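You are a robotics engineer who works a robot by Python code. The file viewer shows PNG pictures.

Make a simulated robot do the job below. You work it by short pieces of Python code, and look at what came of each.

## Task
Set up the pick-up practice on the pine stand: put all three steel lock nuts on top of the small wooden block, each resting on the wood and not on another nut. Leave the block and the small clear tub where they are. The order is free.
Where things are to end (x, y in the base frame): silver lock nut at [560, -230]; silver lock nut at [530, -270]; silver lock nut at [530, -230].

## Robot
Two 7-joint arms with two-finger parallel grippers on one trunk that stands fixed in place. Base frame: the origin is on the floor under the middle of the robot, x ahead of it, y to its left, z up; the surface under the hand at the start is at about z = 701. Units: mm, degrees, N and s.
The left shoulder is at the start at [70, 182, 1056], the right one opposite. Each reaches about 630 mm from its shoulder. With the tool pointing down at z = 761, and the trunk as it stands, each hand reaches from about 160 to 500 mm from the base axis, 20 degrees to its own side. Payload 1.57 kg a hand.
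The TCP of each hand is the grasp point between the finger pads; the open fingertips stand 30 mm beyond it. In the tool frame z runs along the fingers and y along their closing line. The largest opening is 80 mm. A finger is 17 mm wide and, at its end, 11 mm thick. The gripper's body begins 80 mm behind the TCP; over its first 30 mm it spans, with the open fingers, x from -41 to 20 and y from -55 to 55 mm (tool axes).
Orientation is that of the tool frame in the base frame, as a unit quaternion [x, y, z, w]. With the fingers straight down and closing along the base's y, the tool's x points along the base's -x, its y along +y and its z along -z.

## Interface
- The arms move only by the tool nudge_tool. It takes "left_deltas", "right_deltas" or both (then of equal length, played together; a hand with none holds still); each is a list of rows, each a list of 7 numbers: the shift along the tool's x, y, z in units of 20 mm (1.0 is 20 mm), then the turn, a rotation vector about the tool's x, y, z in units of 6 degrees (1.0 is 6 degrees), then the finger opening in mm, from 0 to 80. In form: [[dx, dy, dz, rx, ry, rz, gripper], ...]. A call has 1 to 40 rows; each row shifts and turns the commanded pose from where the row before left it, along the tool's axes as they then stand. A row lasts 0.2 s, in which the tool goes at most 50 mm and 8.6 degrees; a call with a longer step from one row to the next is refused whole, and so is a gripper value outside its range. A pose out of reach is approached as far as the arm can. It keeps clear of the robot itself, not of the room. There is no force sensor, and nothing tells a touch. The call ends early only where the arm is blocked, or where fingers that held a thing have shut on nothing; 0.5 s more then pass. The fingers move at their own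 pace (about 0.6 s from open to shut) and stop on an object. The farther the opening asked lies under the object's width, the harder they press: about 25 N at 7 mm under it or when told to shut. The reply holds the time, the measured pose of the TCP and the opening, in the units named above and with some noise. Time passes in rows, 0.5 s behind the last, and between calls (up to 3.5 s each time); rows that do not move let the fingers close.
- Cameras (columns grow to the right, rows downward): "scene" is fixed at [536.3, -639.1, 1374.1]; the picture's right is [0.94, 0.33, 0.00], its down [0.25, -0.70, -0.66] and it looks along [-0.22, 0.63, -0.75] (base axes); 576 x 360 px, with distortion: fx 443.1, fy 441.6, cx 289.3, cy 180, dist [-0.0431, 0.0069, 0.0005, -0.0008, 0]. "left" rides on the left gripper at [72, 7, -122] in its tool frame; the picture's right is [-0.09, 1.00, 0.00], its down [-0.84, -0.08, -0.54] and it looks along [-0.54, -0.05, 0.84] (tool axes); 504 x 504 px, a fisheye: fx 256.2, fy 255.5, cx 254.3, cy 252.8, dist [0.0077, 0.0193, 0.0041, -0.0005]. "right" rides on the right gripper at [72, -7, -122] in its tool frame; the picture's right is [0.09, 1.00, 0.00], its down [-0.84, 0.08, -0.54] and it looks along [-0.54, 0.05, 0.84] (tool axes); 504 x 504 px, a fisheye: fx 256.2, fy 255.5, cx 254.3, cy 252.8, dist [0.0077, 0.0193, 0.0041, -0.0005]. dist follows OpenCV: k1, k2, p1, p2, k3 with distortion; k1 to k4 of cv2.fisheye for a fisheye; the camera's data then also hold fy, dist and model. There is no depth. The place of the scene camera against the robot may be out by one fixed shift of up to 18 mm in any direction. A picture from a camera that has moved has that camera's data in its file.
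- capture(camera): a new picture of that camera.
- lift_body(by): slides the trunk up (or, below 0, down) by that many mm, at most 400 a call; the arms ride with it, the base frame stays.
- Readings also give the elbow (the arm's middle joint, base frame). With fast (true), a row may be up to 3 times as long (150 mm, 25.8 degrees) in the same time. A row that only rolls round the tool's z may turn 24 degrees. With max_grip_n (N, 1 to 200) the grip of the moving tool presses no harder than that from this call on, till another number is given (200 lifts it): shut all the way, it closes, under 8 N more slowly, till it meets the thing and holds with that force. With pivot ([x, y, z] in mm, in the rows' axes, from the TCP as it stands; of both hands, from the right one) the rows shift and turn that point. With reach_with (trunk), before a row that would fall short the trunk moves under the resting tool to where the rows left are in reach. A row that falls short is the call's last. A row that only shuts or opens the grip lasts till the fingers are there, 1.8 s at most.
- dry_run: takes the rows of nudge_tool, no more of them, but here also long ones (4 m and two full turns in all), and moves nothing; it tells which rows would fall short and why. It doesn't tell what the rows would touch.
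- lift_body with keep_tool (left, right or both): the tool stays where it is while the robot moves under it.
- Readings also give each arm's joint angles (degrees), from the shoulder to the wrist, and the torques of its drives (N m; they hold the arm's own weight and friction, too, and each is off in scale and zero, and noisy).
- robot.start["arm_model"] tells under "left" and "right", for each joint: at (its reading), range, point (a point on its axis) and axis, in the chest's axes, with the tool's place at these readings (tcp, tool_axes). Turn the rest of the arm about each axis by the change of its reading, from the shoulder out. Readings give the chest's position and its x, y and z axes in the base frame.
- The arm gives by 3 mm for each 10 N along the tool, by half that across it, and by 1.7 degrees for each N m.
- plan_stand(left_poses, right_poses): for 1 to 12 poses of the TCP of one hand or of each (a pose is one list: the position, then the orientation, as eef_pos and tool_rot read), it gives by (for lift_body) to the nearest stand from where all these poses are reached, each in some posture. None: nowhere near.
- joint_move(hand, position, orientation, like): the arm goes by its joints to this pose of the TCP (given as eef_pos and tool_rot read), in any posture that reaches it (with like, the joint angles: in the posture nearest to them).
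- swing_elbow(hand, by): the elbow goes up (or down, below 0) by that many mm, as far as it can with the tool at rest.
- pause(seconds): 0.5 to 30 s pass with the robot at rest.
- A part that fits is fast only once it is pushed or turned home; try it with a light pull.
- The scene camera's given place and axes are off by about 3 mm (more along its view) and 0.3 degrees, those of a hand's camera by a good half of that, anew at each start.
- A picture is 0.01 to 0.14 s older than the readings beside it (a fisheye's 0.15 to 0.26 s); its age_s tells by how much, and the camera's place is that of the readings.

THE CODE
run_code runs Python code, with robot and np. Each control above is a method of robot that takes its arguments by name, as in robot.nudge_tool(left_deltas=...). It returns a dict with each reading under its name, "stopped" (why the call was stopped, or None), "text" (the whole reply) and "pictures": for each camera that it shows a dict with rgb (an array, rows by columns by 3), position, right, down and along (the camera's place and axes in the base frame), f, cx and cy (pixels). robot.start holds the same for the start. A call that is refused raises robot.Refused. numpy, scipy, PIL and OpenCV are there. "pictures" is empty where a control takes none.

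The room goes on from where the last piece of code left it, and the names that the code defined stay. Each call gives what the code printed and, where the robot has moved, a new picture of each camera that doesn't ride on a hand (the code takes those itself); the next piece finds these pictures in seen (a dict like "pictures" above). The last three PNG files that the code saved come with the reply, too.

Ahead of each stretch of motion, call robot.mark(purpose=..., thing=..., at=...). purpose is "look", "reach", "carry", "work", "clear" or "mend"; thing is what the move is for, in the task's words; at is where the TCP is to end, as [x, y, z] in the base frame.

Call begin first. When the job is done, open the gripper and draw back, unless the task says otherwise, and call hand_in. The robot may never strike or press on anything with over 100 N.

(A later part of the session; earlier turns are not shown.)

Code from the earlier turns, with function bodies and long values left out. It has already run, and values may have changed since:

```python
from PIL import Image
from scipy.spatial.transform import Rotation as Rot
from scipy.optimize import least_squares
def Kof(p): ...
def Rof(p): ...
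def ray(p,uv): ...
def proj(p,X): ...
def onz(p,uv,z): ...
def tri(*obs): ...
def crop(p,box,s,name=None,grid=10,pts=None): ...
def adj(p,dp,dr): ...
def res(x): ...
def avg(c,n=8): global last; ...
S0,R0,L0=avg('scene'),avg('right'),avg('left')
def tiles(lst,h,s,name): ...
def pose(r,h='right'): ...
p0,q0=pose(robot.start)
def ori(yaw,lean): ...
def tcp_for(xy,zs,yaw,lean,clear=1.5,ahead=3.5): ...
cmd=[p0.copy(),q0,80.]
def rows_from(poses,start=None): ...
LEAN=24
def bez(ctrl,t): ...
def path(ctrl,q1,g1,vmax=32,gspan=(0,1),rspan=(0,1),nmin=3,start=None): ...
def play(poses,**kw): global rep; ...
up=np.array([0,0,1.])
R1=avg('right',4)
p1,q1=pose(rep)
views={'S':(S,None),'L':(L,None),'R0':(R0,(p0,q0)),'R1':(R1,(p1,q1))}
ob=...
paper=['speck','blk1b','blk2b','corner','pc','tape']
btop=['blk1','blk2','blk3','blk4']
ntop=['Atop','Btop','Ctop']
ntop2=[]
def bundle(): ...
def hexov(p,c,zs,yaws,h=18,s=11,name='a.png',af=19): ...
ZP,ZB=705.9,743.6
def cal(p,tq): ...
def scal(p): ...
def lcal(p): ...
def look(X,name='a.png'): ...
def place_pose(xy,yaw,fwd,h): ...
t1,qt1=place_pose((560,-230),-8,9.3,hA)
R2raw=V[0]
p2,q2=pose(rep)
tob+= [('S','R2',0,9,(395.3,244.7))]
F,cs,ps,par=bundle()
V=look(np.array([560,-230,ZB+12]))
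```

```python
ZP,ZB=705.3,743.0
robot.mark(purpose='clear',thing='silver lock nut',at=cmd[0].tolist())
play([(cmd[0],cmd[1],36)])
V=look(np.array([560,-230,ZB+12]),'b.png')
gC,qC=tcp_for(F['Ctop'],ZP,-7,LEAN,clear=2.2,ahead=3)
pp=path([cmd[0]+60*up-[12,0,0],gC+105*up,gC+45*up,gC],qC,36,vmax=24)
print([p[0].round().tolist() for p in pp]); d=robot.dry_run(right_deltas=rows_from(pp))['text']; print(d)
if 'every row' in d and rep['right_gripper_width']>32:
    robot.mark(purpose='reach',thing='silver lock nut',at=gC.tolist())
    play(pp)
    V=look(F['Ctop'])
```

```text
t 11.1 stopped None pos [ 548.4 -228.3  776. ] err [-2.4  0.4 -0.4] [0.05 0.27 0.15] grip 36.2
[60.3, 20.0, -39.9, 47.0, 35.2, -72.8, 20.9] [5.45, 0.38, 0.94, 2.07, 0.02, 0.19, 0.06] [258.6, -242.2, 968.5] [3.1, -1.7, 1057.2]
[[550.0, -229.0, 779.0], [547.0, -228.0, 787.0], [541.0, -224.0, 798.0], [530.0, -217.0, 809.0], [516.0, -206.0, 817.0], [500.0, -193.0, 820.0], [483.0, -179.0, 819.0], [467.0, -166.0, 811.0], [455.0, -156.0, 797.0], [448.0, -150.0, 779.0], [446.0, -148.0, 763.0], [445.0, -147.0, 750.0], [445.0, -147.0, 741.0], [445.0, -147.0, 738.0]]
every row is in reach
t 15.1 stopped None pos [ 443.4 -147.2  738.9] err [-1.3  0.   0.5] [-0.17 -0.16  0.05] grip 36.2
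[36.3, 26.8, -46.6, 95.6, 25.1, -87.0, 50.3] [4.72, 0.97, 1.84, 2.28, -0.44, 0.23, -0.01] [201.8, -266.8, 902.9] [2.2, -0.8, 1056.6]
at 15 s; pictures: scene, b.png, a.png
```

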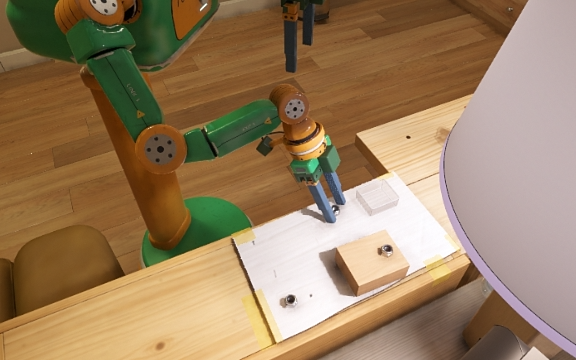

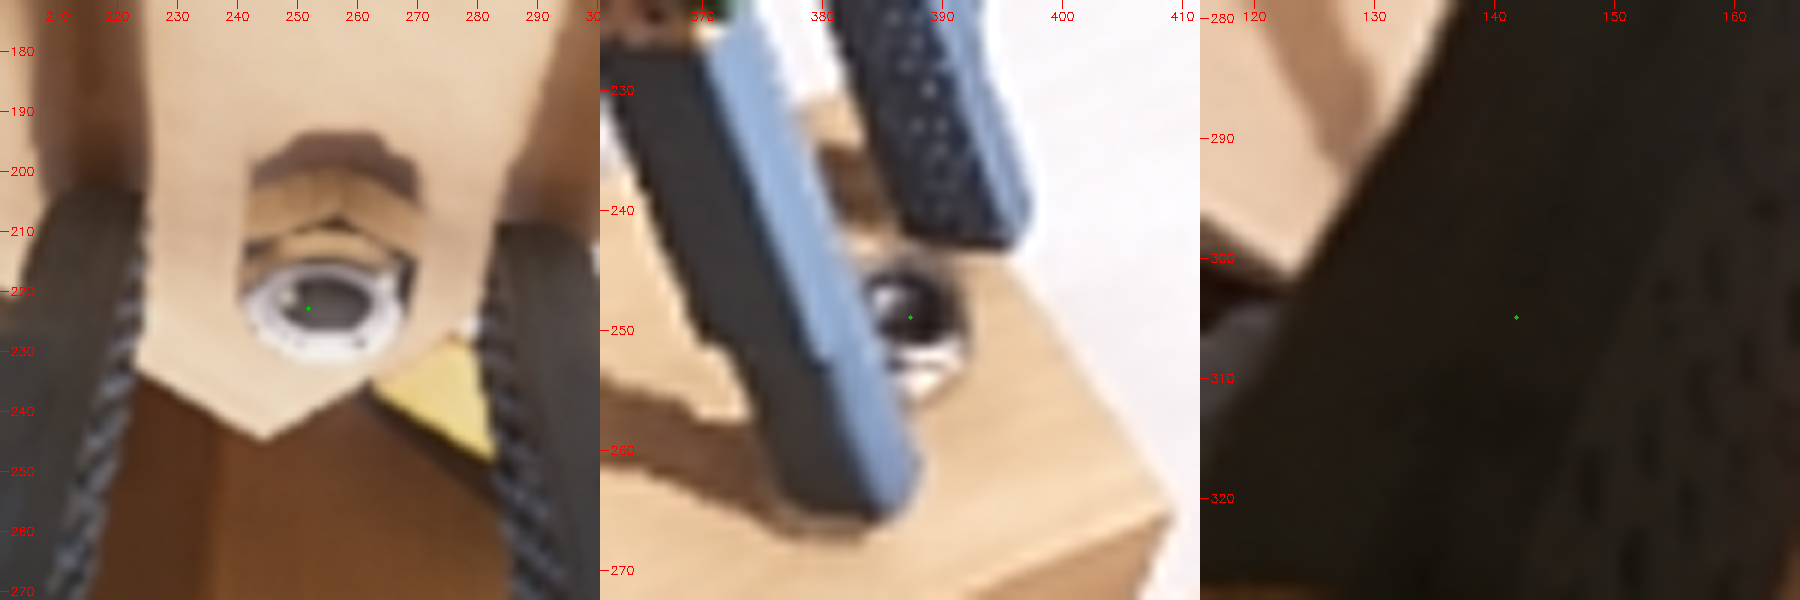

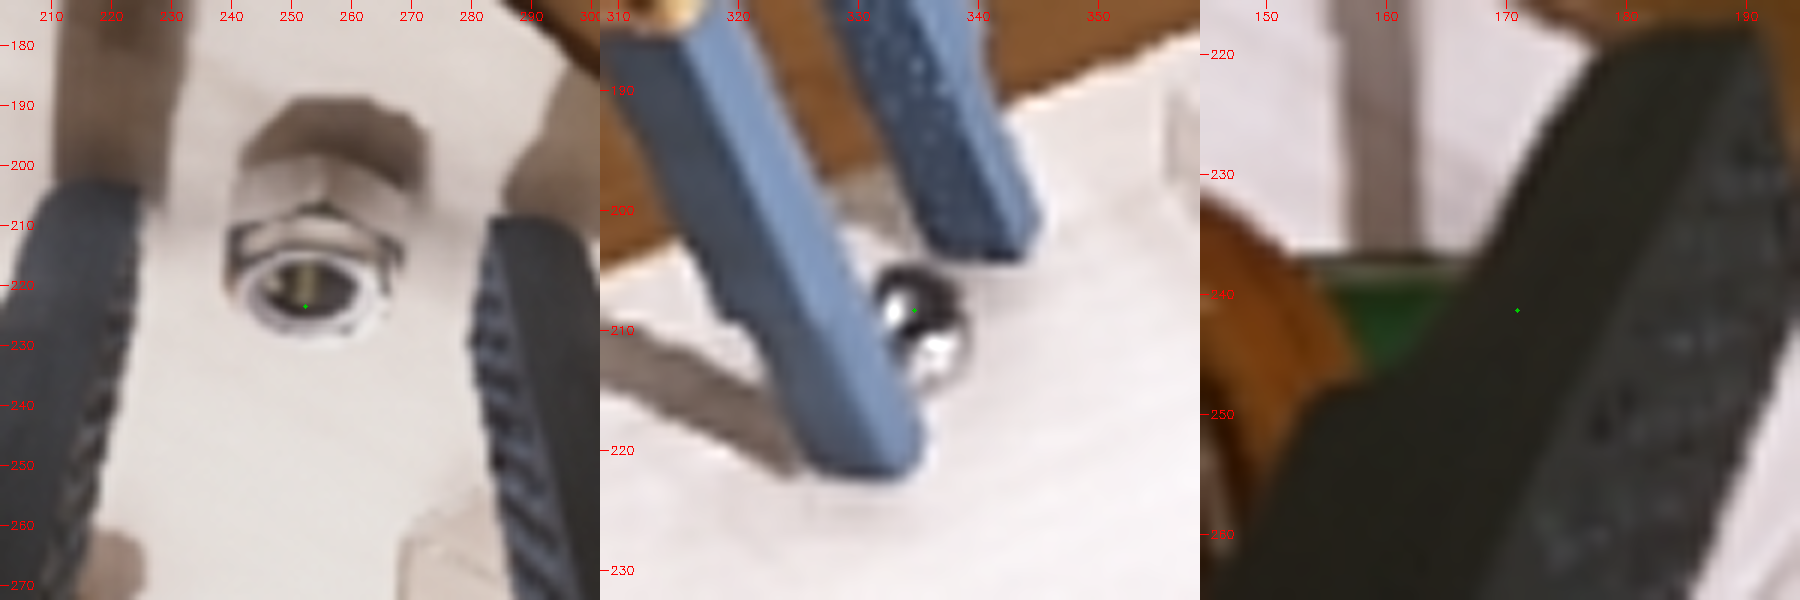

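```python
play([(cmd[0],cmd[1],0)])
V=look(F['Ctop'],'b.png')
hC=pose(rep)[0][2]-ZP
t3,qt3=place_pose((530,-230),-7,7.8,hC-.4)
pp=path([cmd[0]+70*up,cmd[0]+105*up,t3+70*up,t3+35*up,t3],qt3,0,vmax=20)
print([p[0].round().tolist() for p in pp]); d=robot.dry_run(right_deltas=rows_from(pp))['text']; print(d)
if 'every row' in d and 17<rep['right_gripper_width']<19.2:
    robot.mark(purpose='carry',thing='silver lock nut',at=t3.tolist())
    play(pp)
    V=look(np.array([530,-230,ZB+11.6]))
```

```text
t 15.6 stopped None pos [ 444.3 -145.6  738.4] err [-0.4  1.6  0. ] [-0.06 -0.17  0.07] grip 18.1
[36.4, 26.7, -46.6, 95.5, 25.2, -87.0, 50.2] [3.68, 1.49, 1.59, 2.4, -0.35, 0.12, 0.07] [202.3, -265.4, 901.8] [2.7, -0.7, 1056.6]
[[445.0, -147.0, 741.0], [445.0, -147.0, 747.0], [445.0, -147.0, 758.0], [445.0, -148.0, 771.0], [447.0, -150.0, 787.0], [452.0, -155.0, 803.0], [461.0, -164.0, 817.0], [473.0, -177.0, 825.0], [486.0, -191.0, 828.0], [499.0, -205.0, 826.0], [510.0, -217.0, 819.0], [518.0, -225.0, 807.0], [521.0, -228.0, 795.0], [522.0, -229.0, 785.0], [522.0, -229.0, 778.0], [522.0, -229.0, 776.0]]
every row is in reach
t 17.4 stopped stopped in row 8 (right hand): the held thing left the tool; the commanded pose is now the measured one pos [ 464.  -169.6  818.6] err [-58.3  59.4  42.9] [-0.03 -0.06 -0.04] grip 0.0
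[47.6, 28.5, -39.7, 97.6, 34.4, -99.6, 44.7] [4.64, 0.37, 1.64, 2.18, -0.33, 0.25, 0.08] [229.0, -272.0, 936.4] [4.4, -1.1, 1056.9]
at 17 s; pictures: scene, b.png, a.png
```

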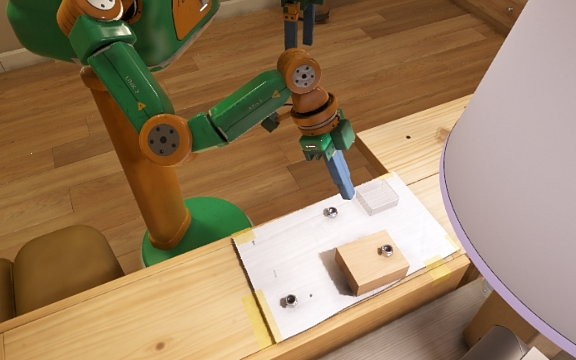

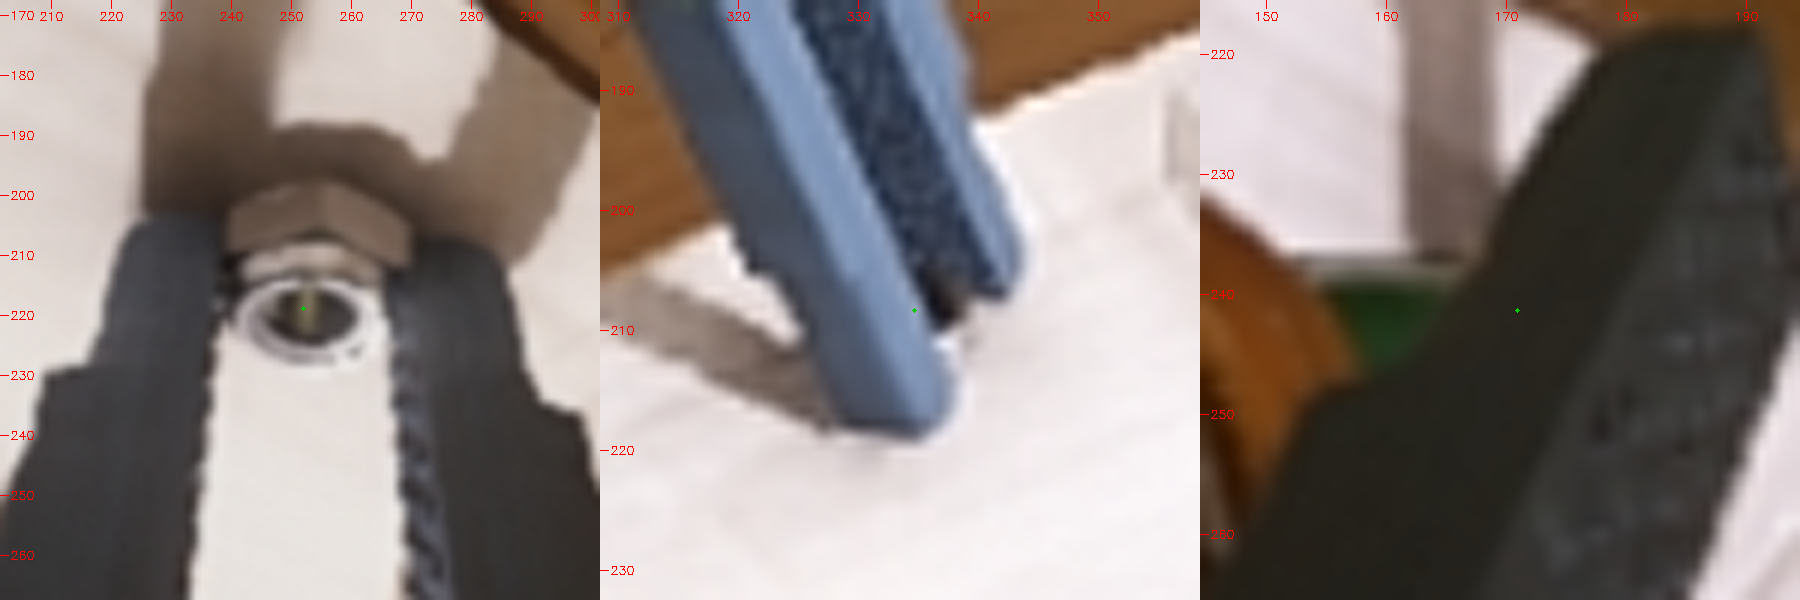

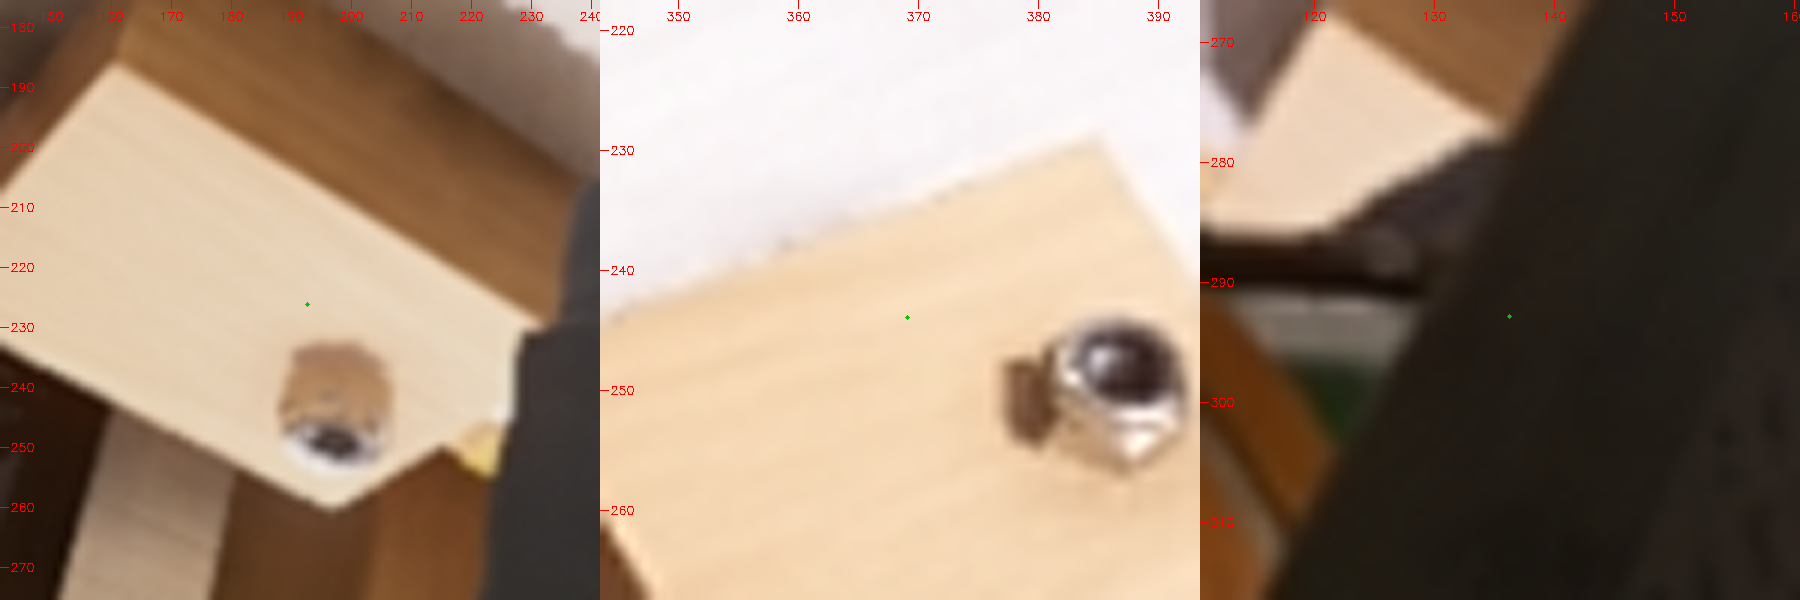

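```python
cmd[:]=[*pose(rep),0.]
R3raw=V[0]; p3,q3=pose(rep)
V=look(F['Ctop'])
crop(V[1],(0,0,504,504),2,'b.png',grid=20)
u,v=proj(V[1],F['Ctop'])[0].astype(int)
crop(V[1],(u-35,v-35,u+25,v+25),15,'c.png',grid=5);
```

```text
at 17 s; pictures: a.png, b.png, c.png
```

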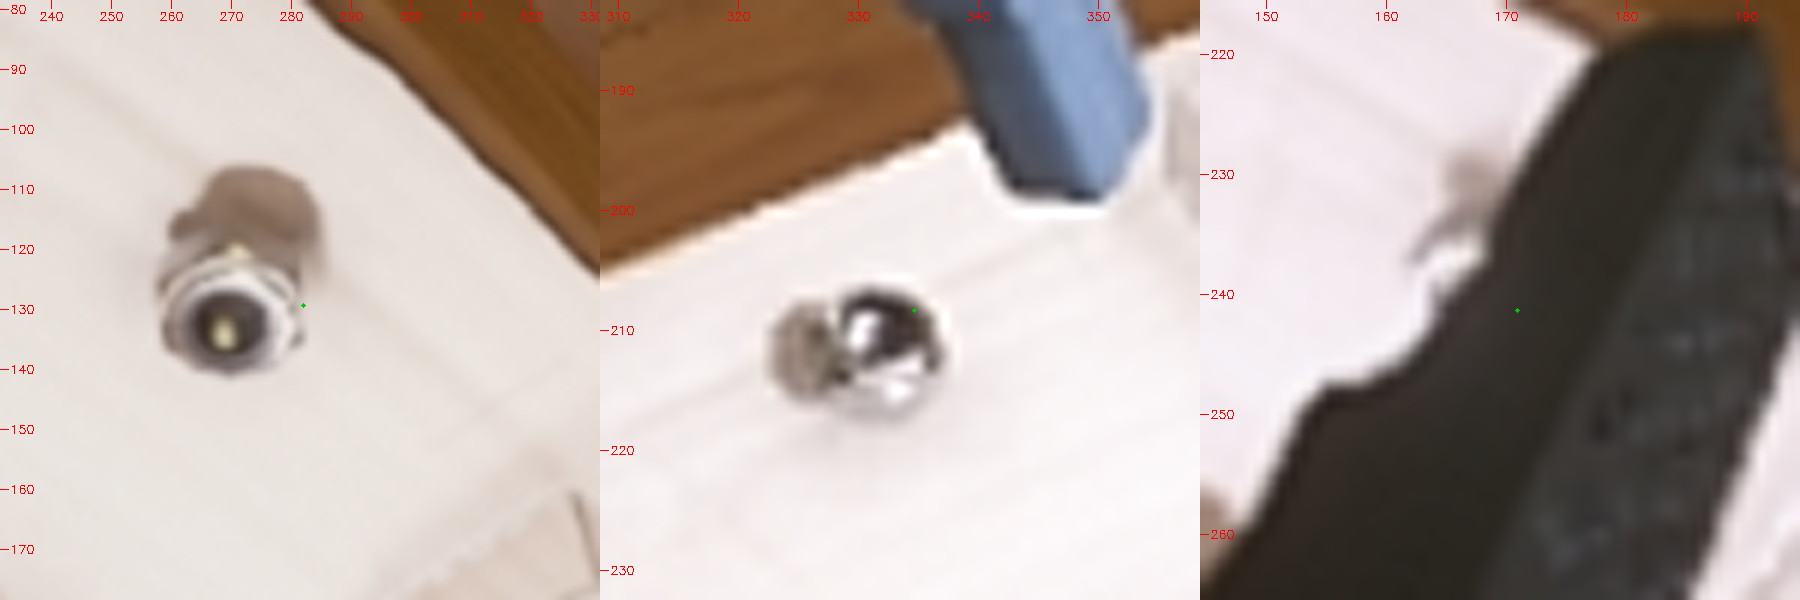

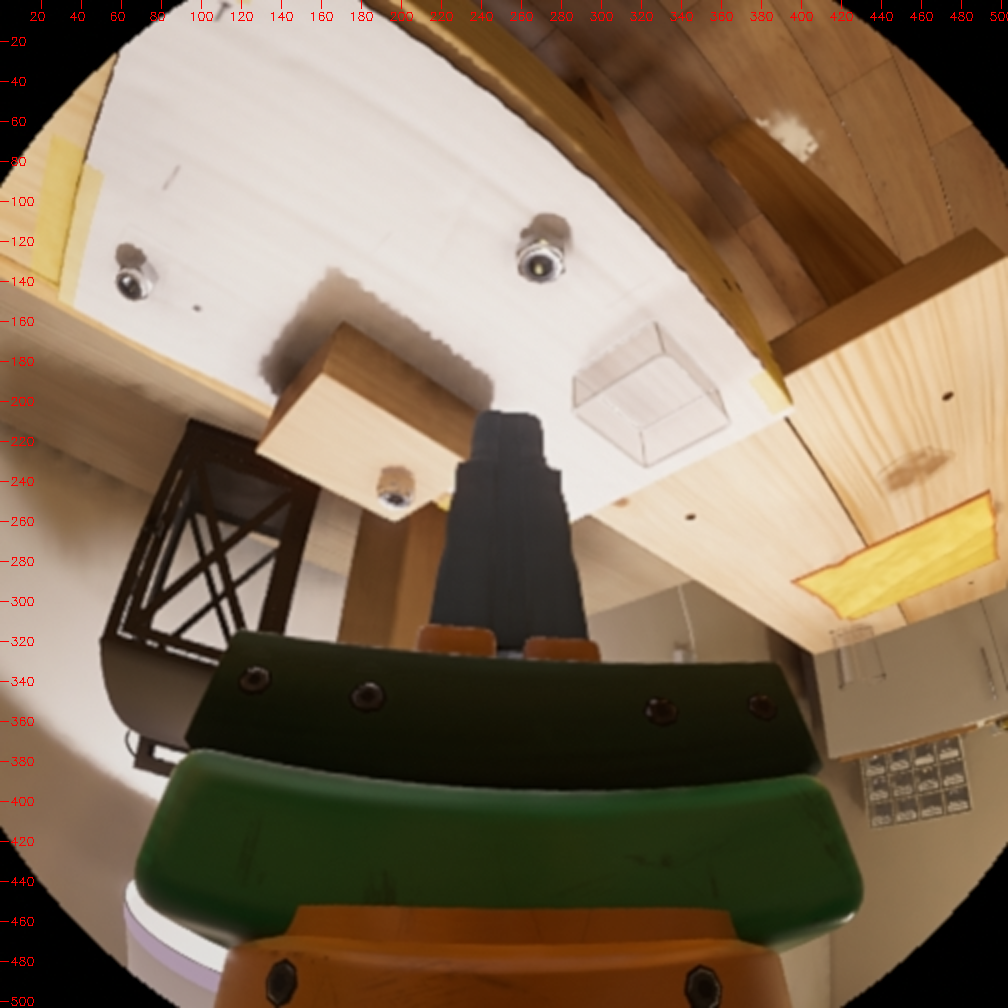

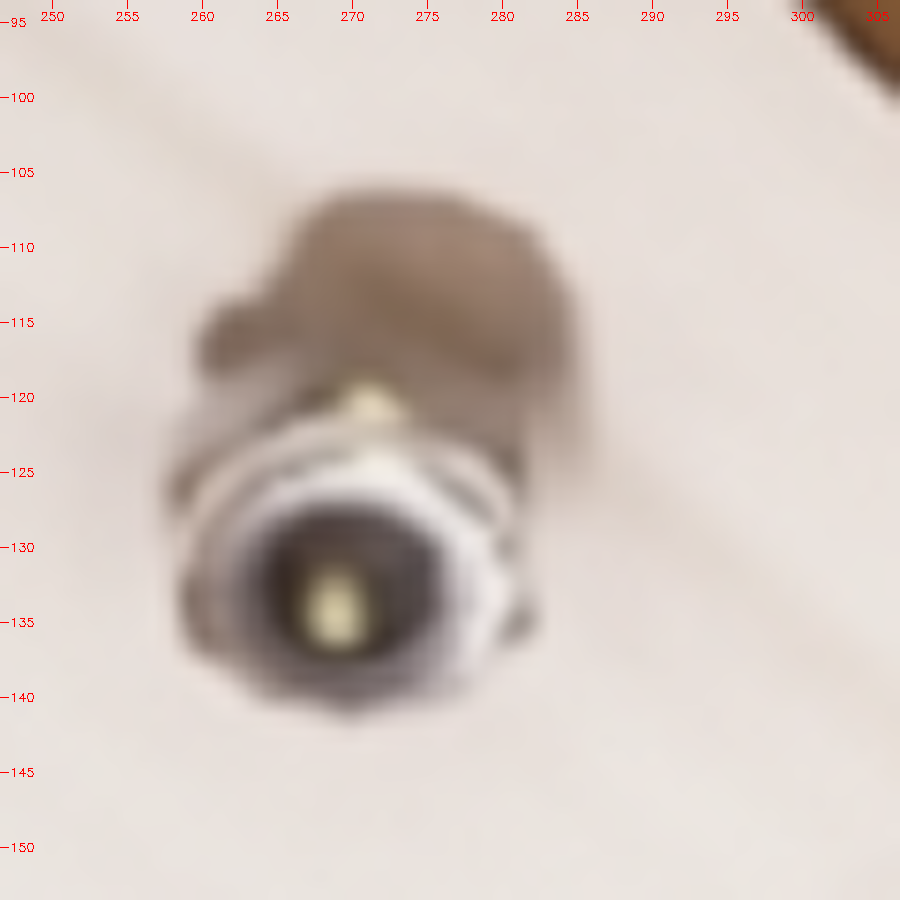

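```python
views['R3']=(R3raw,(p3,q3))
for k,uv in {'blk1':(160.7,185.5),'blk4':(196.7,260.7),'blk2':(128,225.5),'blk1b':(171.3,160),'speck':(98.3,153.7),'Btop':(65.5,143)}.items(): ob[k]['R3']=uv
ob['C2']={'S':(332,210),'R3':(269.9,132.6)}; ntop.append('C2')
ob['N1']={'S':(387.3,247.9),'R3':(196.8,249)}; ntop2.append('N1')
F,cs,ps,par=bundle()
hexov(cs['R3'],F['C2'],par[9],[None,10,0,-10],h=18,s=11,af=18.3)
hexov(V[2],F['C2'],par[9],[None,10,0,-10],h=10,s=19,af=18.3,name='b.png')
crop(V[2],(315,140,370,205),14,'c.png',grid=5,pts=proj(V[2],ps['R3'][0]+ps['R3'][1].apply([[x,y,z] for x in(-7.5,8.3) for y in (-10,0,10) for z in (30,10)])));
```

```text
cost 91.61257442698029 127
[[  4.08 -11.2  -14.08   0.06   0.07  -0.2 ]
 [ -0.49   0.11   0.79   0.09  -0.06  -0.12]
 [  0.17  -0.05   0.17  -0.05  -0.17   0.05]
 [  0.89  -0.06   0.35   0.06  -0.12  -0.08]
 [ -0.03  -0.54   0.18  -0.19   0.02   0.02]
 [ -2.28   0.81  -3.04   0.47   0.28  -0.05]
 [ -1.27   1.29  -0.69  -0.05  -0.14   0.15]]
xn xf zt zp zb hn [  8.31  -7.2   30.   705.96 743.87  11.79] [0.7  0.72 0.81 1.   0.99 0.47]
{'speck': [461.7, -323.6, 705.9], 'blk1': [479.3, -247.6, 743.9], 'blk2': [530.4, -303.5, 743.8], 'blk3': [547.5, -185.2, 743.8], 'blk4': [598.9, -242.0, 744.0], 'blk1b': [479.5, -247.8, 706.6], 'blk2b': [530.4, -303.5, 705.9], 'corner': [536.7, -7.4, 705.8], 'pc': [296.0, -261.6, 705.6], 'tape': [311.5, -274.3, 706.0], 'knot': [271.5, -475.1, 698.3], 'hole': [549.5, 153.5, 664.2], 'tub1': [479.4, -102.5, 732.5], 'tub2': [517.4, -138.9, 732.3], 'Atop': [331.7, -252.1, 717.7], 'Btop': [435.5, -345.3, 717.6], 'Ctop': [452.5, -148.7, 717.8], 'C2': [449.9, -155.9, 717.9], 'N1': [558.6, -230.5, 755.7]}
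at 17 s; pictures: a.png, b.png, c.png
```

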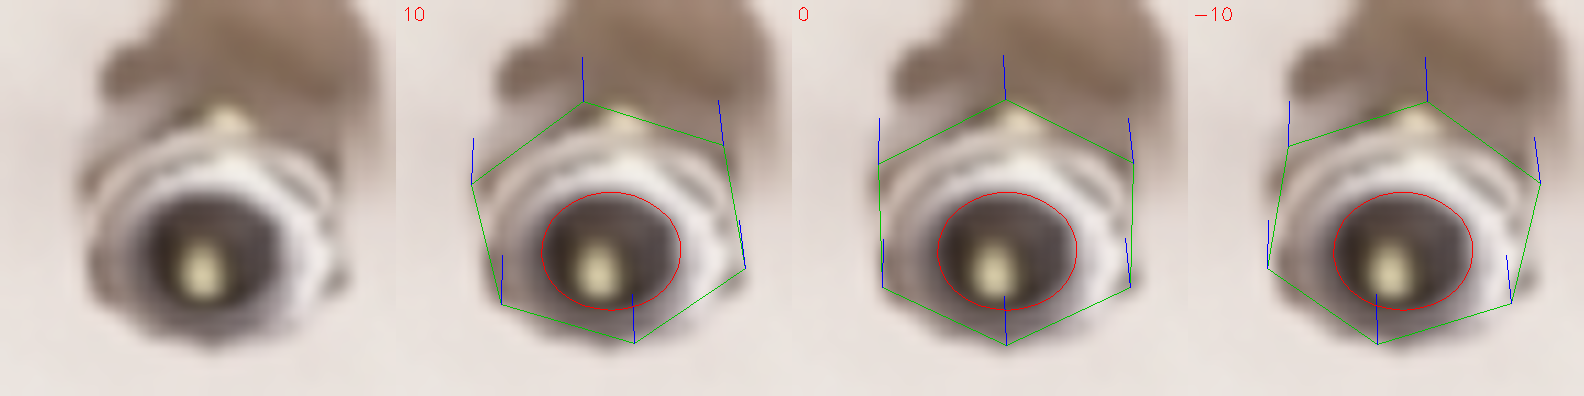

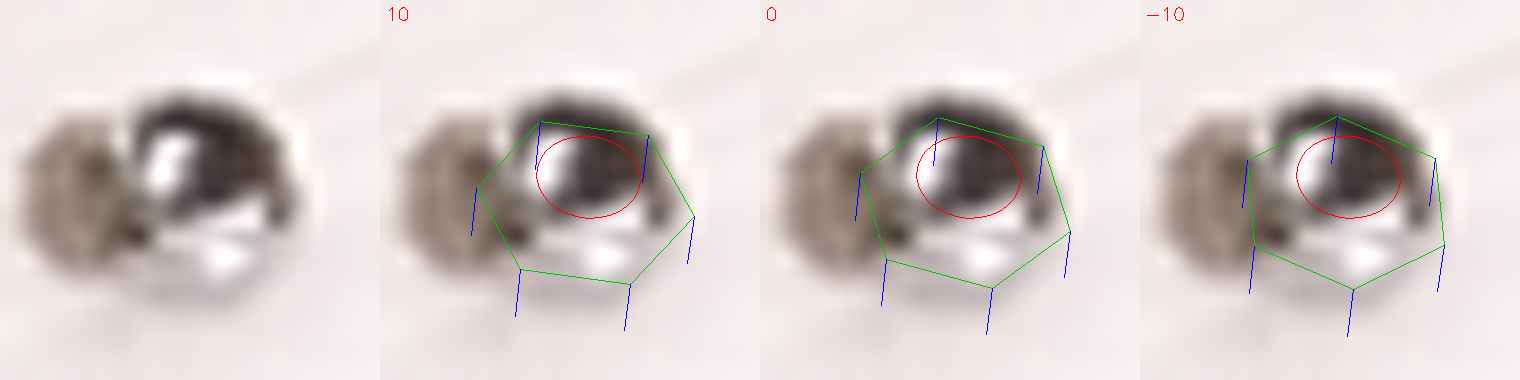

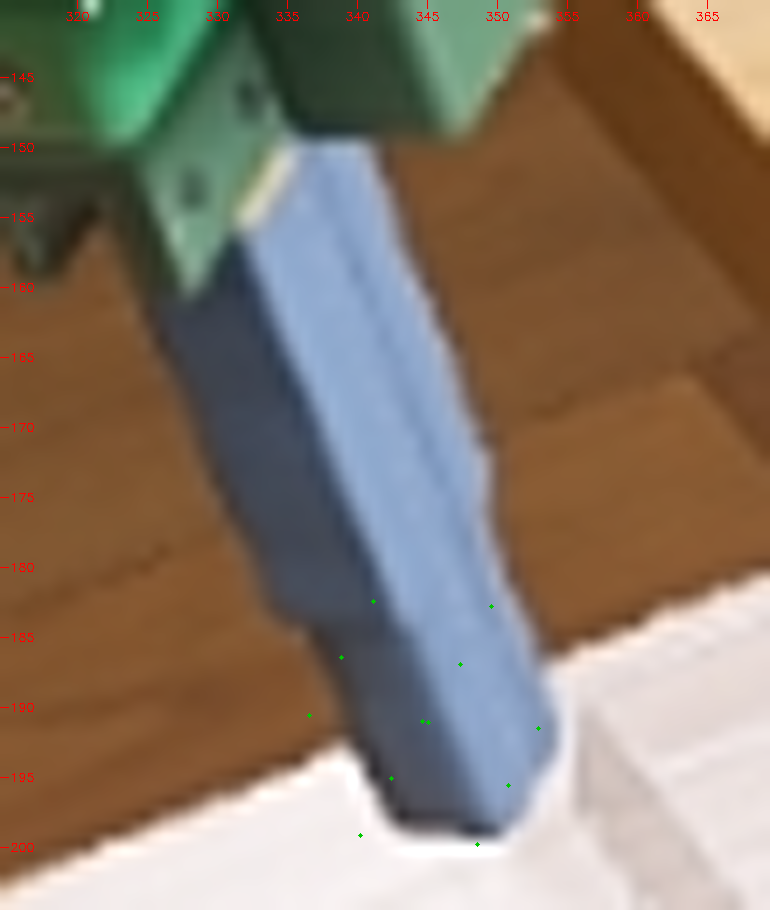

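```python
print(R3raw['position'],V[0]['position'],R3raw['sd'],V[0]['sd'],R2raw['sd'],R1['sd'])
Mc=q0.inv().as_matrix()@Rof(R0); tc=q0.inv().apply(R0['position']-p0); print(tc)
def tcp_of(p):
    q=Rot.from_matrix(Rof(p)@Mc.T); return p['position']-q.apply(tc),q
for a,b in((R1,p1),(R2raw,p2),(R3raw,p3),(V[0],p3)): print(tcp_of(a)[0].round(1),b)
crop(V[0],(50,110,300,280),5,'a.png');
print({k:v for k,v in last.items() if k!='pictures'})
```

```text
[ 347.2 -160.6  901.7] [ 347.2 -160.6  901.7] [0. 0. 0.] [0. 0. 0.] [0. 0. 0.] [0. 0. 0.]
[  72.58649883   -6.701173   -122.01350117]
[ 313.6 -250.7  775.2] [ 314.9 -250.3  774. ]
[ 550.1 -228.3  785.9] [ 549.9 -228.2  787.3]
[ 463.  -167.9  819.6] [ 464.  -169.6  818.6]
[ 463.  -167.9  819.6] [ 464.  -169.6  818.6]
{'stopped': None, 'text': 'taken', 'taken': ''}
at 17 s; pictures: a.png
```

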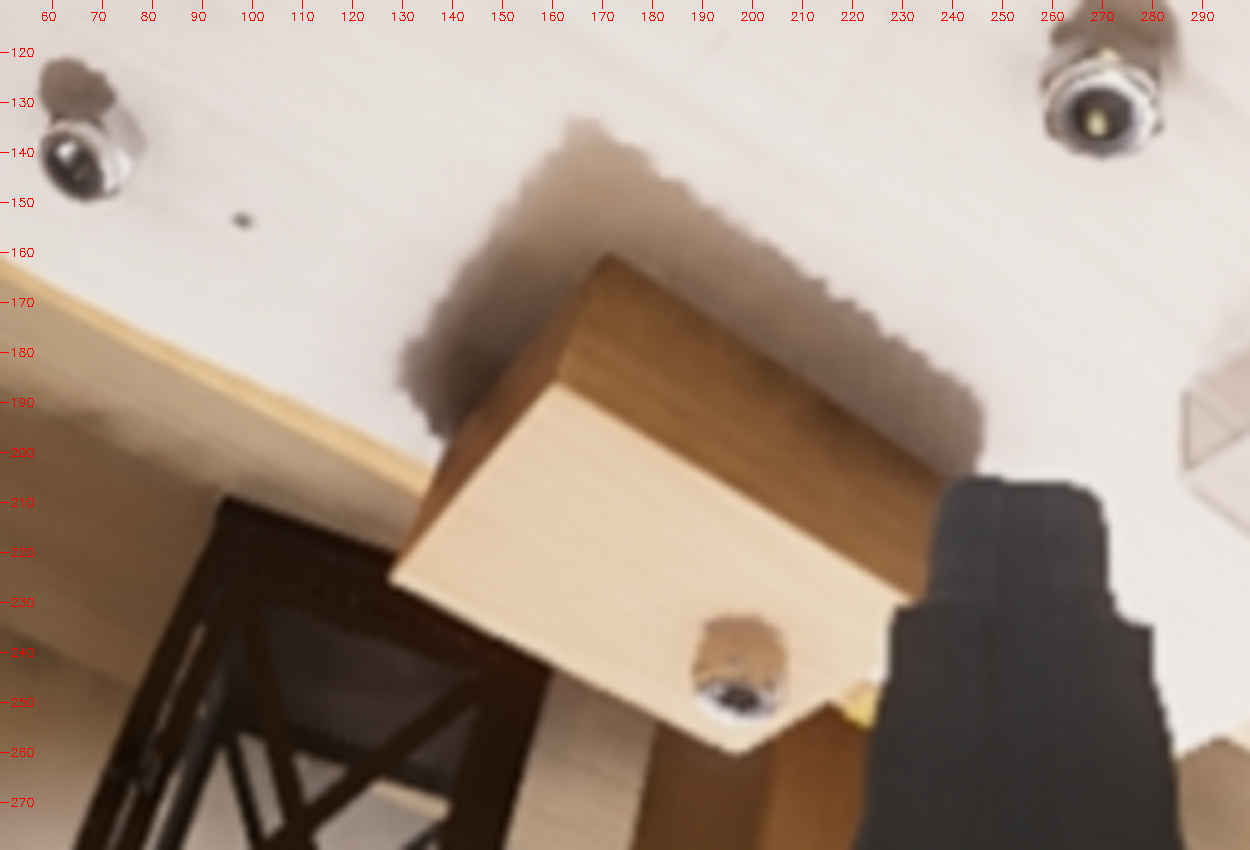

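```python
ZP,ZB=705.5,743.3
LEAN=15
gC,qC=tcp_for((449.8,-155.6),ZP,2,LEAN,clear=1.2,ahead=6.3)
pp=path([gC+45*up,gC+25*up,gC],qC,36,vmax=15,gspan=(0,.15),rspan=(0,.8))
t3,qt3=place_pose((530,-230),-3,6.5,gC[2]-ZP)
print([p[0].round().tolist() for p in pp])
p2_=path([gC+65*up,gC+95*up,t3+55*up,t3+30*up,t3],qt3,0,vmax=18,start=[gC,qC,0])
d=robot.dry_run(right_deltas=rows_from(pp+p2_))['text']; print(d)
if 'every row' in d:
    robot.mark(purpose='mend',thing='silver lock nut',at=gC.tolist())
    play(pp)
    V=look(F['C2']); print(tcp_of(V[0])[0],cmd[0])
```

```text
[[463.0, -169.0, 816.0], [459.0, -166.0, 809.0], [454.0, -163.0, 800.0], [450.0, -160.0, 787.0], [446.0, -157.0, 774.0], [445.0, -156.0, 760.0], [444.0, -156.0, 749.0], [444.0, -156.0, 741.0], [444.0, -156.0, 738.0]]
every row is in reach
t 19.5 stopped None pos [ 443.2 -153.1  739. ] err [-0.7  2.7  1.1] [-0.03  0.05 -0.04] grip 35.8
[41.5, 26.0, -43.7, 86.2, 36.6, -89.6, 34.3] [4.38, 1.28, 1.64, 2.31, 0.06, 0.06, 0.02] [219.0, -265.8, 916.0] [4.1, -0.7, 1057.0]
[ 442.43980453 -154.55290251  738.04204888] [ 443.94936439 -155.8043087   737.87773667]
at 20 s; pictures: scene, a.png
```

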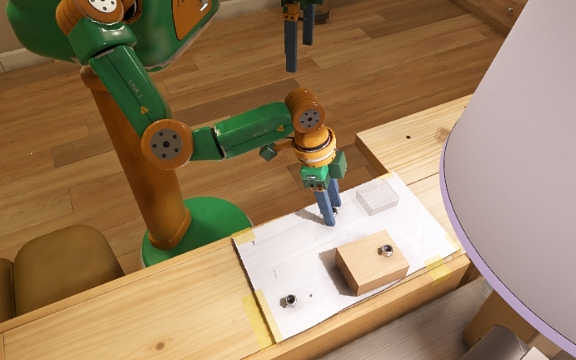

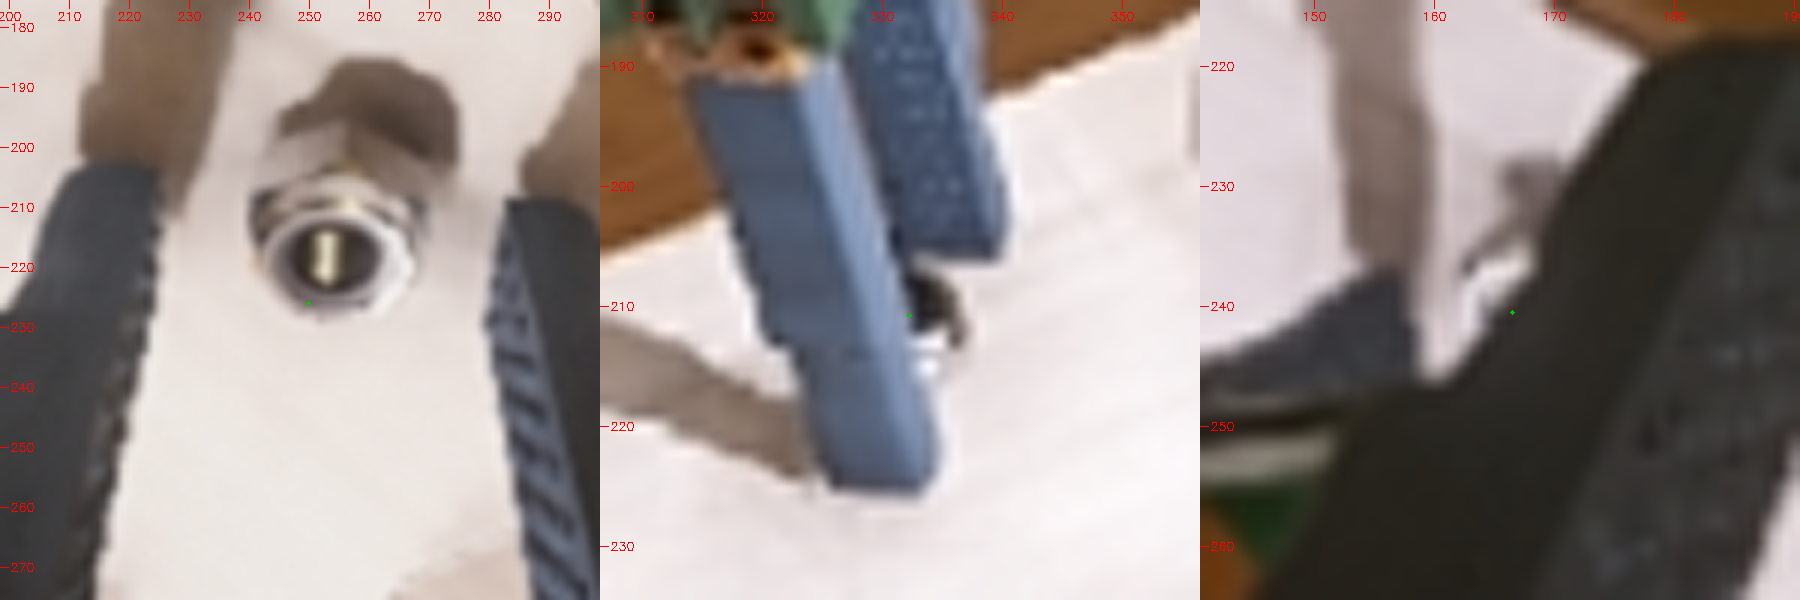

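```python
rep=robot.pause(seconds=0.5); print(pose(rep)[0])
V=look(F['C2']); print(tcp_of(V[0])[0],cmd[0])
crop(V[1],(20,150,420,330),4,'b.png',pts=proj(V[1],[F[k] for k in F]))
tp,tq=pose(rep); W=tp+tq.apply([[x,y,30] for x in(-7.3,8.3) for y in (-28,-18,18,28)])
a=crop(V[2],(310,190,350,230),18,pts=proj(V[2],W),grid=5); b=crop(V[3],(140,220,180,260),18,pts=proj(V[3],W),grid=5)
Image.fromarray(np.hstack([a,b])).save('c.png')
```

```text
[ 443.2 -153.2  739. ]
[ 442.4418659  -154.56481841  738.042961  ] [ 443.94936439 -155.8043087   737.87773667]
at 20 s; pictures: scene, a.png, b.png, c.png
```

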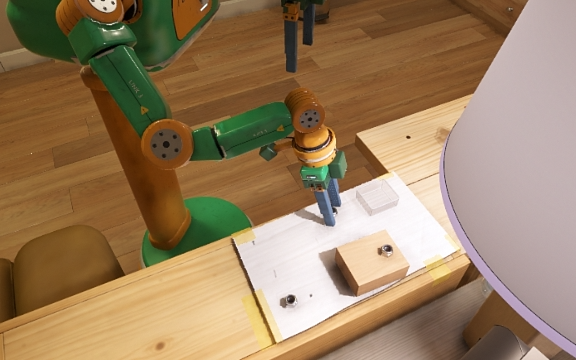

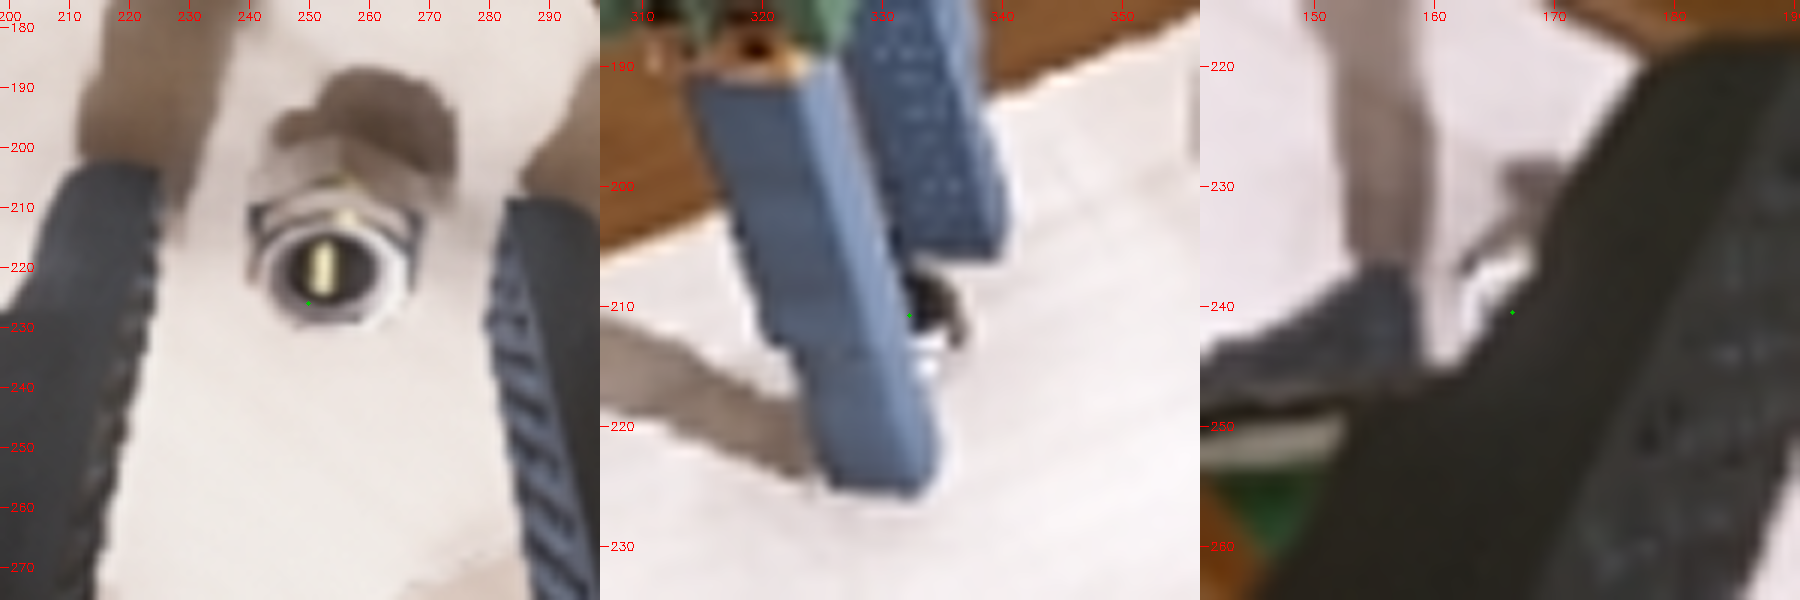

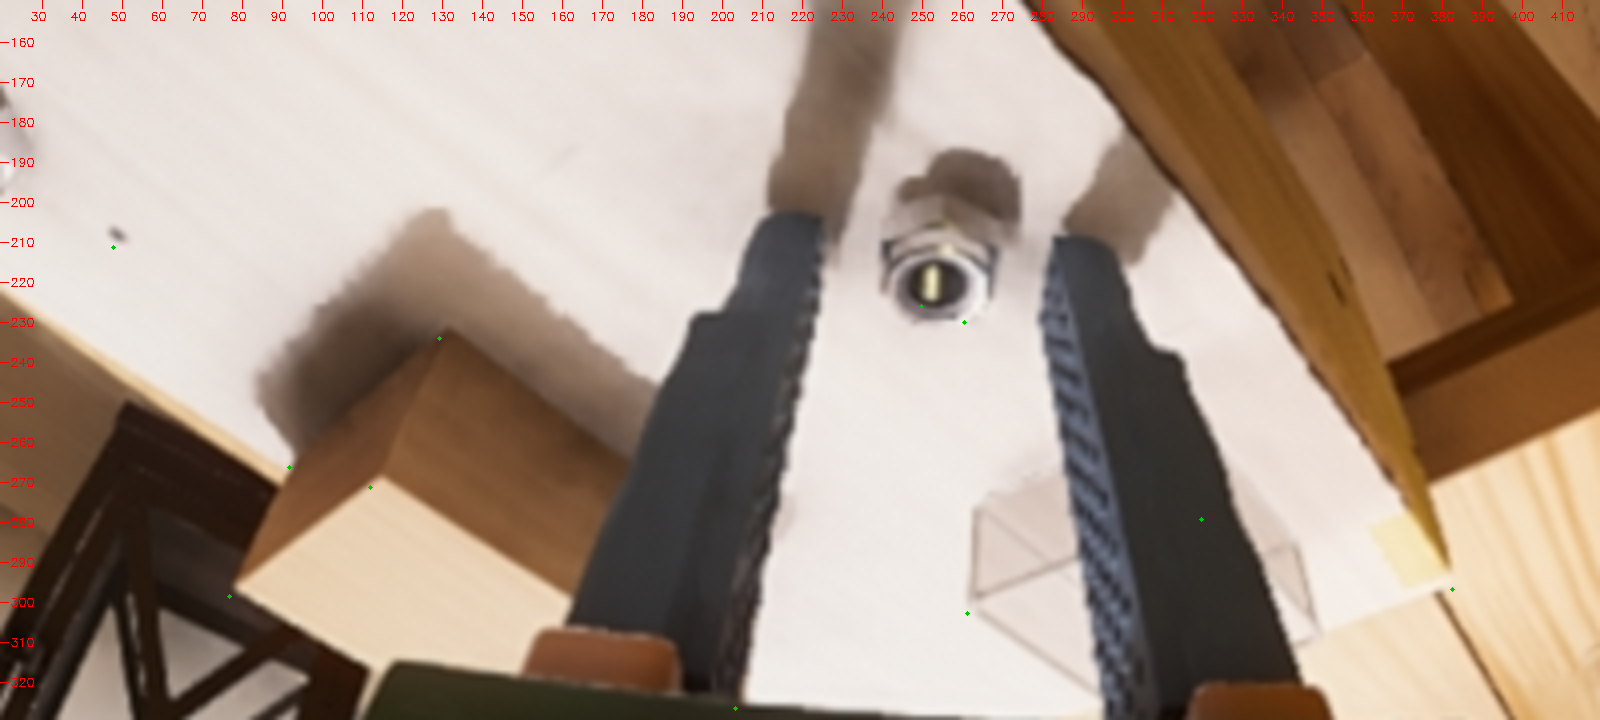

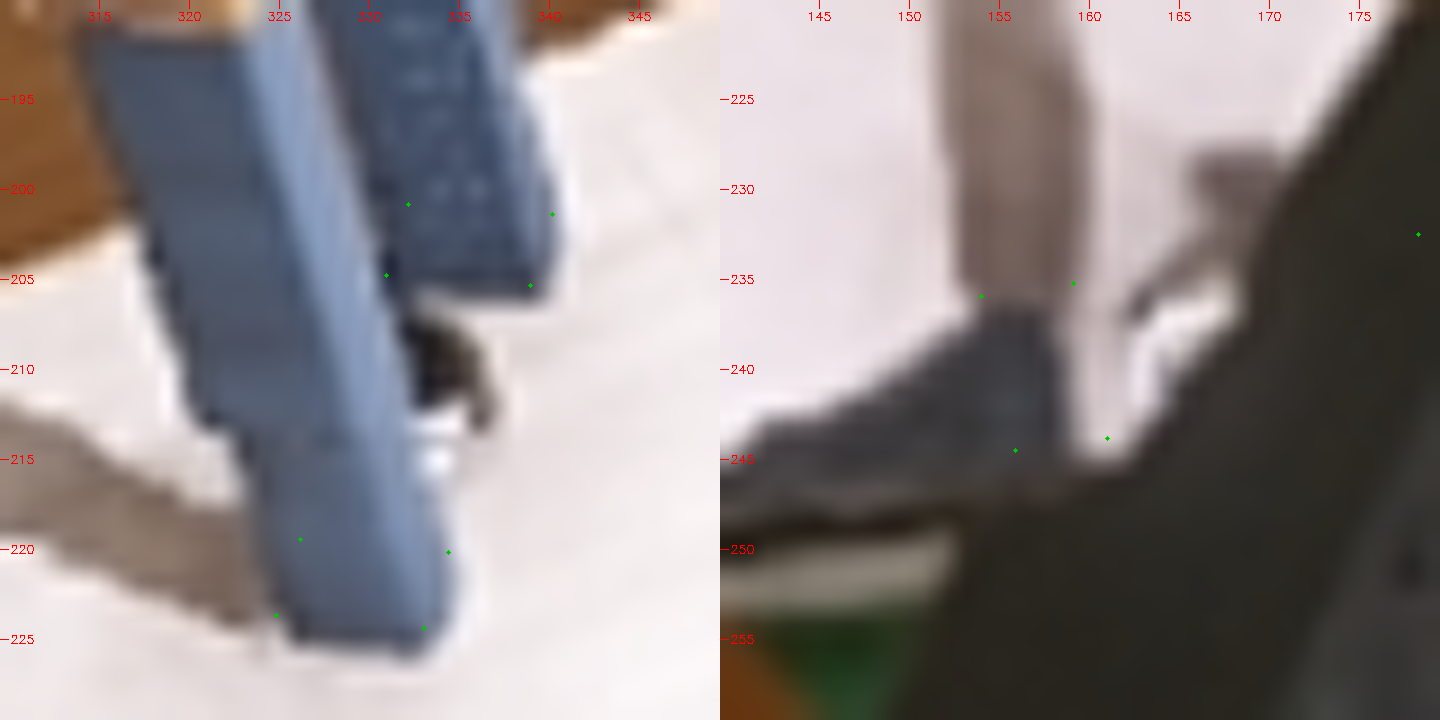

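```python
R4raw=V[0]; p4,q4=pose(rep)
import inspect
views['R4']=(R4raw,(p4,q4))
for v in ['R1','R2','R3','R4']: views[v]=(views[v][0],tcp_of(views[v][0]))
for k,uv in {'blk1':(114.7,268.3),'blk2':(78,296),'blk1b':(131.3,231.2),'speck':(48.8,208),'tub2':(262,299.3),'C2':(253.6,220.7)}.items(): ob[k]['R4']=uv
tob+=[('S','R4',0,18,(339.3,206.3)),('S','R4',0,-27,(333.2,226)),('S','R4',1,-27,(325.4,225.3)),('L','R4',1,-18,(158,236)),
('R4','R4',1,-18,(225.2,204)),('R4','R4',1,18,(282.7,208.8)),('R4','R4',0,18,(279.3,229.5))]
SG={'S':(12,.3),'L':(1.8,.3),'R3':(3,.4)}
def bundle():
    keys=list(ob); vs=list(views); nv=len(vs); o=6*nv
    X0=np.concatenate([tri(*[(views[c][0],uv) for c,uv in ob[k].items()])[0] for k in keys])
    x0=np.r_[np.zeros(o+6),8.5,-8.5,30,702,740,12,X0]
    def cams(x):
        cs={};ps={}
        for i,v in enumerate(vs):
            p,ps_=views[v]; d=x[6*i:6*i+6]
            if ps_ is None: cs[v]=adj(p,d[:3],d[3:]); continue
            tp,tq=ps_; m=adj(p,tq.apply(x[o:o+3]),tq.apply(x[o+3:o+6])); dR=Rot.from_rotvec(np.radians(d[3:]))
            arm=m['position']-tp
            cs[v]=adj(m,d[:3]+dR.apply(arm)-arm,d[3:]); ps[v]=(tp+d[:3],dR*tq)
        return cs,ps
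    def res(x):
        cs,ps=cams(x); r=[]
        for i,v in enumerate(vs): r+=list(x[6*i:6*i+6]/np.repeat(SG.get(v,(1.,.25)),3))
        r+=list(x[o:o+6]/np.repeat((1.5,.17),3)); xn,xf,zt,zp,zb,hn=x[o+6:o+12]
        r+=[(xn-8.5)/1,(xf+8.5)/1,(zt-30)/1]
        for j,k in enumerate(keys):
            X=x[o+12+3*j:o+15+3*j]
            for c,uv in ob[k].items(): r+=list((proj(cs[c],X)[0]-uv)/.5)
            if k in paper: r.append((X[2]-zp)/.4)
            if k in btop: r.append((X[2]-zb)/.3)
            if k in ntop: r.append((X[2]-zp-hn)/.3)
            if k in ntop2: r.append((X[2]-zb-hn)/.3)
        for v,pv,n,y,uv in tob:
            r+=list((proj(cs[v],ps[pv][0]+ps[pv][1].apply([xn if n else xf,y,zt]))[0]-uv)/.8)
        return np.array(r)
    s=least_squares(res,x0,loss='soft_l1',f_scale=2); sd=np.sqrt(np.diag(np.linalg.inv(s.jac.T@s.jac)))
    np.set_printoptions(suppress=True)
    print('cost',s.cost,len(s.fun)-len(x0)); print(s.x[:o+6].reshape(-1,6).round(2)); print('xn xf zt zp zb hn',s.x[o+6:o+12].round(2),sd[o+6:o+12].round(2))
    F={k:s.x[o+12+3*j:o+15+3*j] for j,k in enumerate(keys)}
    print({k:v.round(1).tolist() for k,v in F.items()})
    return F,*cams(s.x),s.x[o:o+12]
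F,cs,ps,par=bundle()
print('TCP',ps['R4'][0],'low corner',ps['R4'][0]+ps['R4'][1].apply([par[6],0,par[8]]),'nut in tool',ps['R4'][1].inv().apply(F['C2']-[0,0,6]-ps['R4'][0]))
```

```text
cost 53.999646934468764 153
[[  4.03  -9.45 -16.53   0.07   0.14  -0.07]
 [ -0.57  -0.77   0.02   0.1    0.06  -0.07]
 [  0.45   0.44   0.08  -0.06  -0.06   0.08]
 [  1.07   0.16  -0.22   0.16  -0.05  -0.1 ]
 [ -1.43   0.41  -0.36  -0.27   0.06  -0.05]
 [ -4.85   2.49  -3.95   0.19   0.22   0.06]
 [  0.35  -1.08   1.06   0.07  -0.12  -0.  ]
 [ -1.48   0.97  -0.85   0.    -0.11   0.  ]]
xn xf zt zp zb hn [  8.1   -7.25  30.01 706.12 743.5   11.61] [0.71 0.73 0.84 1.15 1.12 0.45]
{'speck': [460.2, -323.2, 706.0], 'blk1': [477.9, -247.0, 743.5], 'blk2': [529.1, -302.9, 743.5], 'blk3': [545.9, -184.7, 743.4], 'blk4': [597.3, -241.2, 743.6], 'blk1b': [478.0, -247.3, 706.7], 'blk2b': [528.8, -302.9, 706.0], 'corner': [534.5, -8.2, 705.9], 'pc': [295.5, -261.6, 705.9], 'tape': [311.0, -274.2, 706.3], 'knot': [271.5, -474.6, 698.6], 'hole': [546.7, 152.2, 664.5], 'tub1': [477.7, -103.0, 732.6], 'tub2': [515.2, -139.7, 732.0], 'Atop': [331.1, -252.1, 717.7], 'Btop': [434.1, -345.0, 717.7], 'Ctop': [450.9, -148.5, 717.8], 'C2': [447.1, -155.2, 717.7], 'N1': [556.9, -229.4, 755.1]}
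TCP [ 442.79646669 -155.64730744  739.10288445] low corner [ 442.77790063 -155.65127059  708.01702635] nut in tool [ 2.99887551  0.26989288 27.54373243]
at 20 s; pictures: none, as the robot has not moved
```

```python
g2=cmd[0]+[-2.6,0,-.8]
robot.mark(purpose='mend',thing='silver lock nut',at=g2.tolist())
play([(g2,cmd[1],30),(g2,cmd[1],0)],max_grip_n=14)
V=look(F['C2']); print(tcp_of(V[0])[0],cmd[0])
```

```text
t 21.3 stopped None pos [ 440.3 -153.   738.6] err [-1.   2.8  1.5] [0.07 0.05 0.09] grip 18.5
[41.1, 26.4, -43.6, 87.1, 36.7, -89.8, 34.6] [2.9, 2.09, 1.24, 1.38, -0.05, -0.13, 0.08] [214.8, -262.6, 916.0] [1.9, -0.8, 1058.1]
[ 440.49178922 -154.83331423  738.72353271] [ 441.34936439 -155.8043087   737.07773667]
at 21 s; pictures: scene, a.png
```

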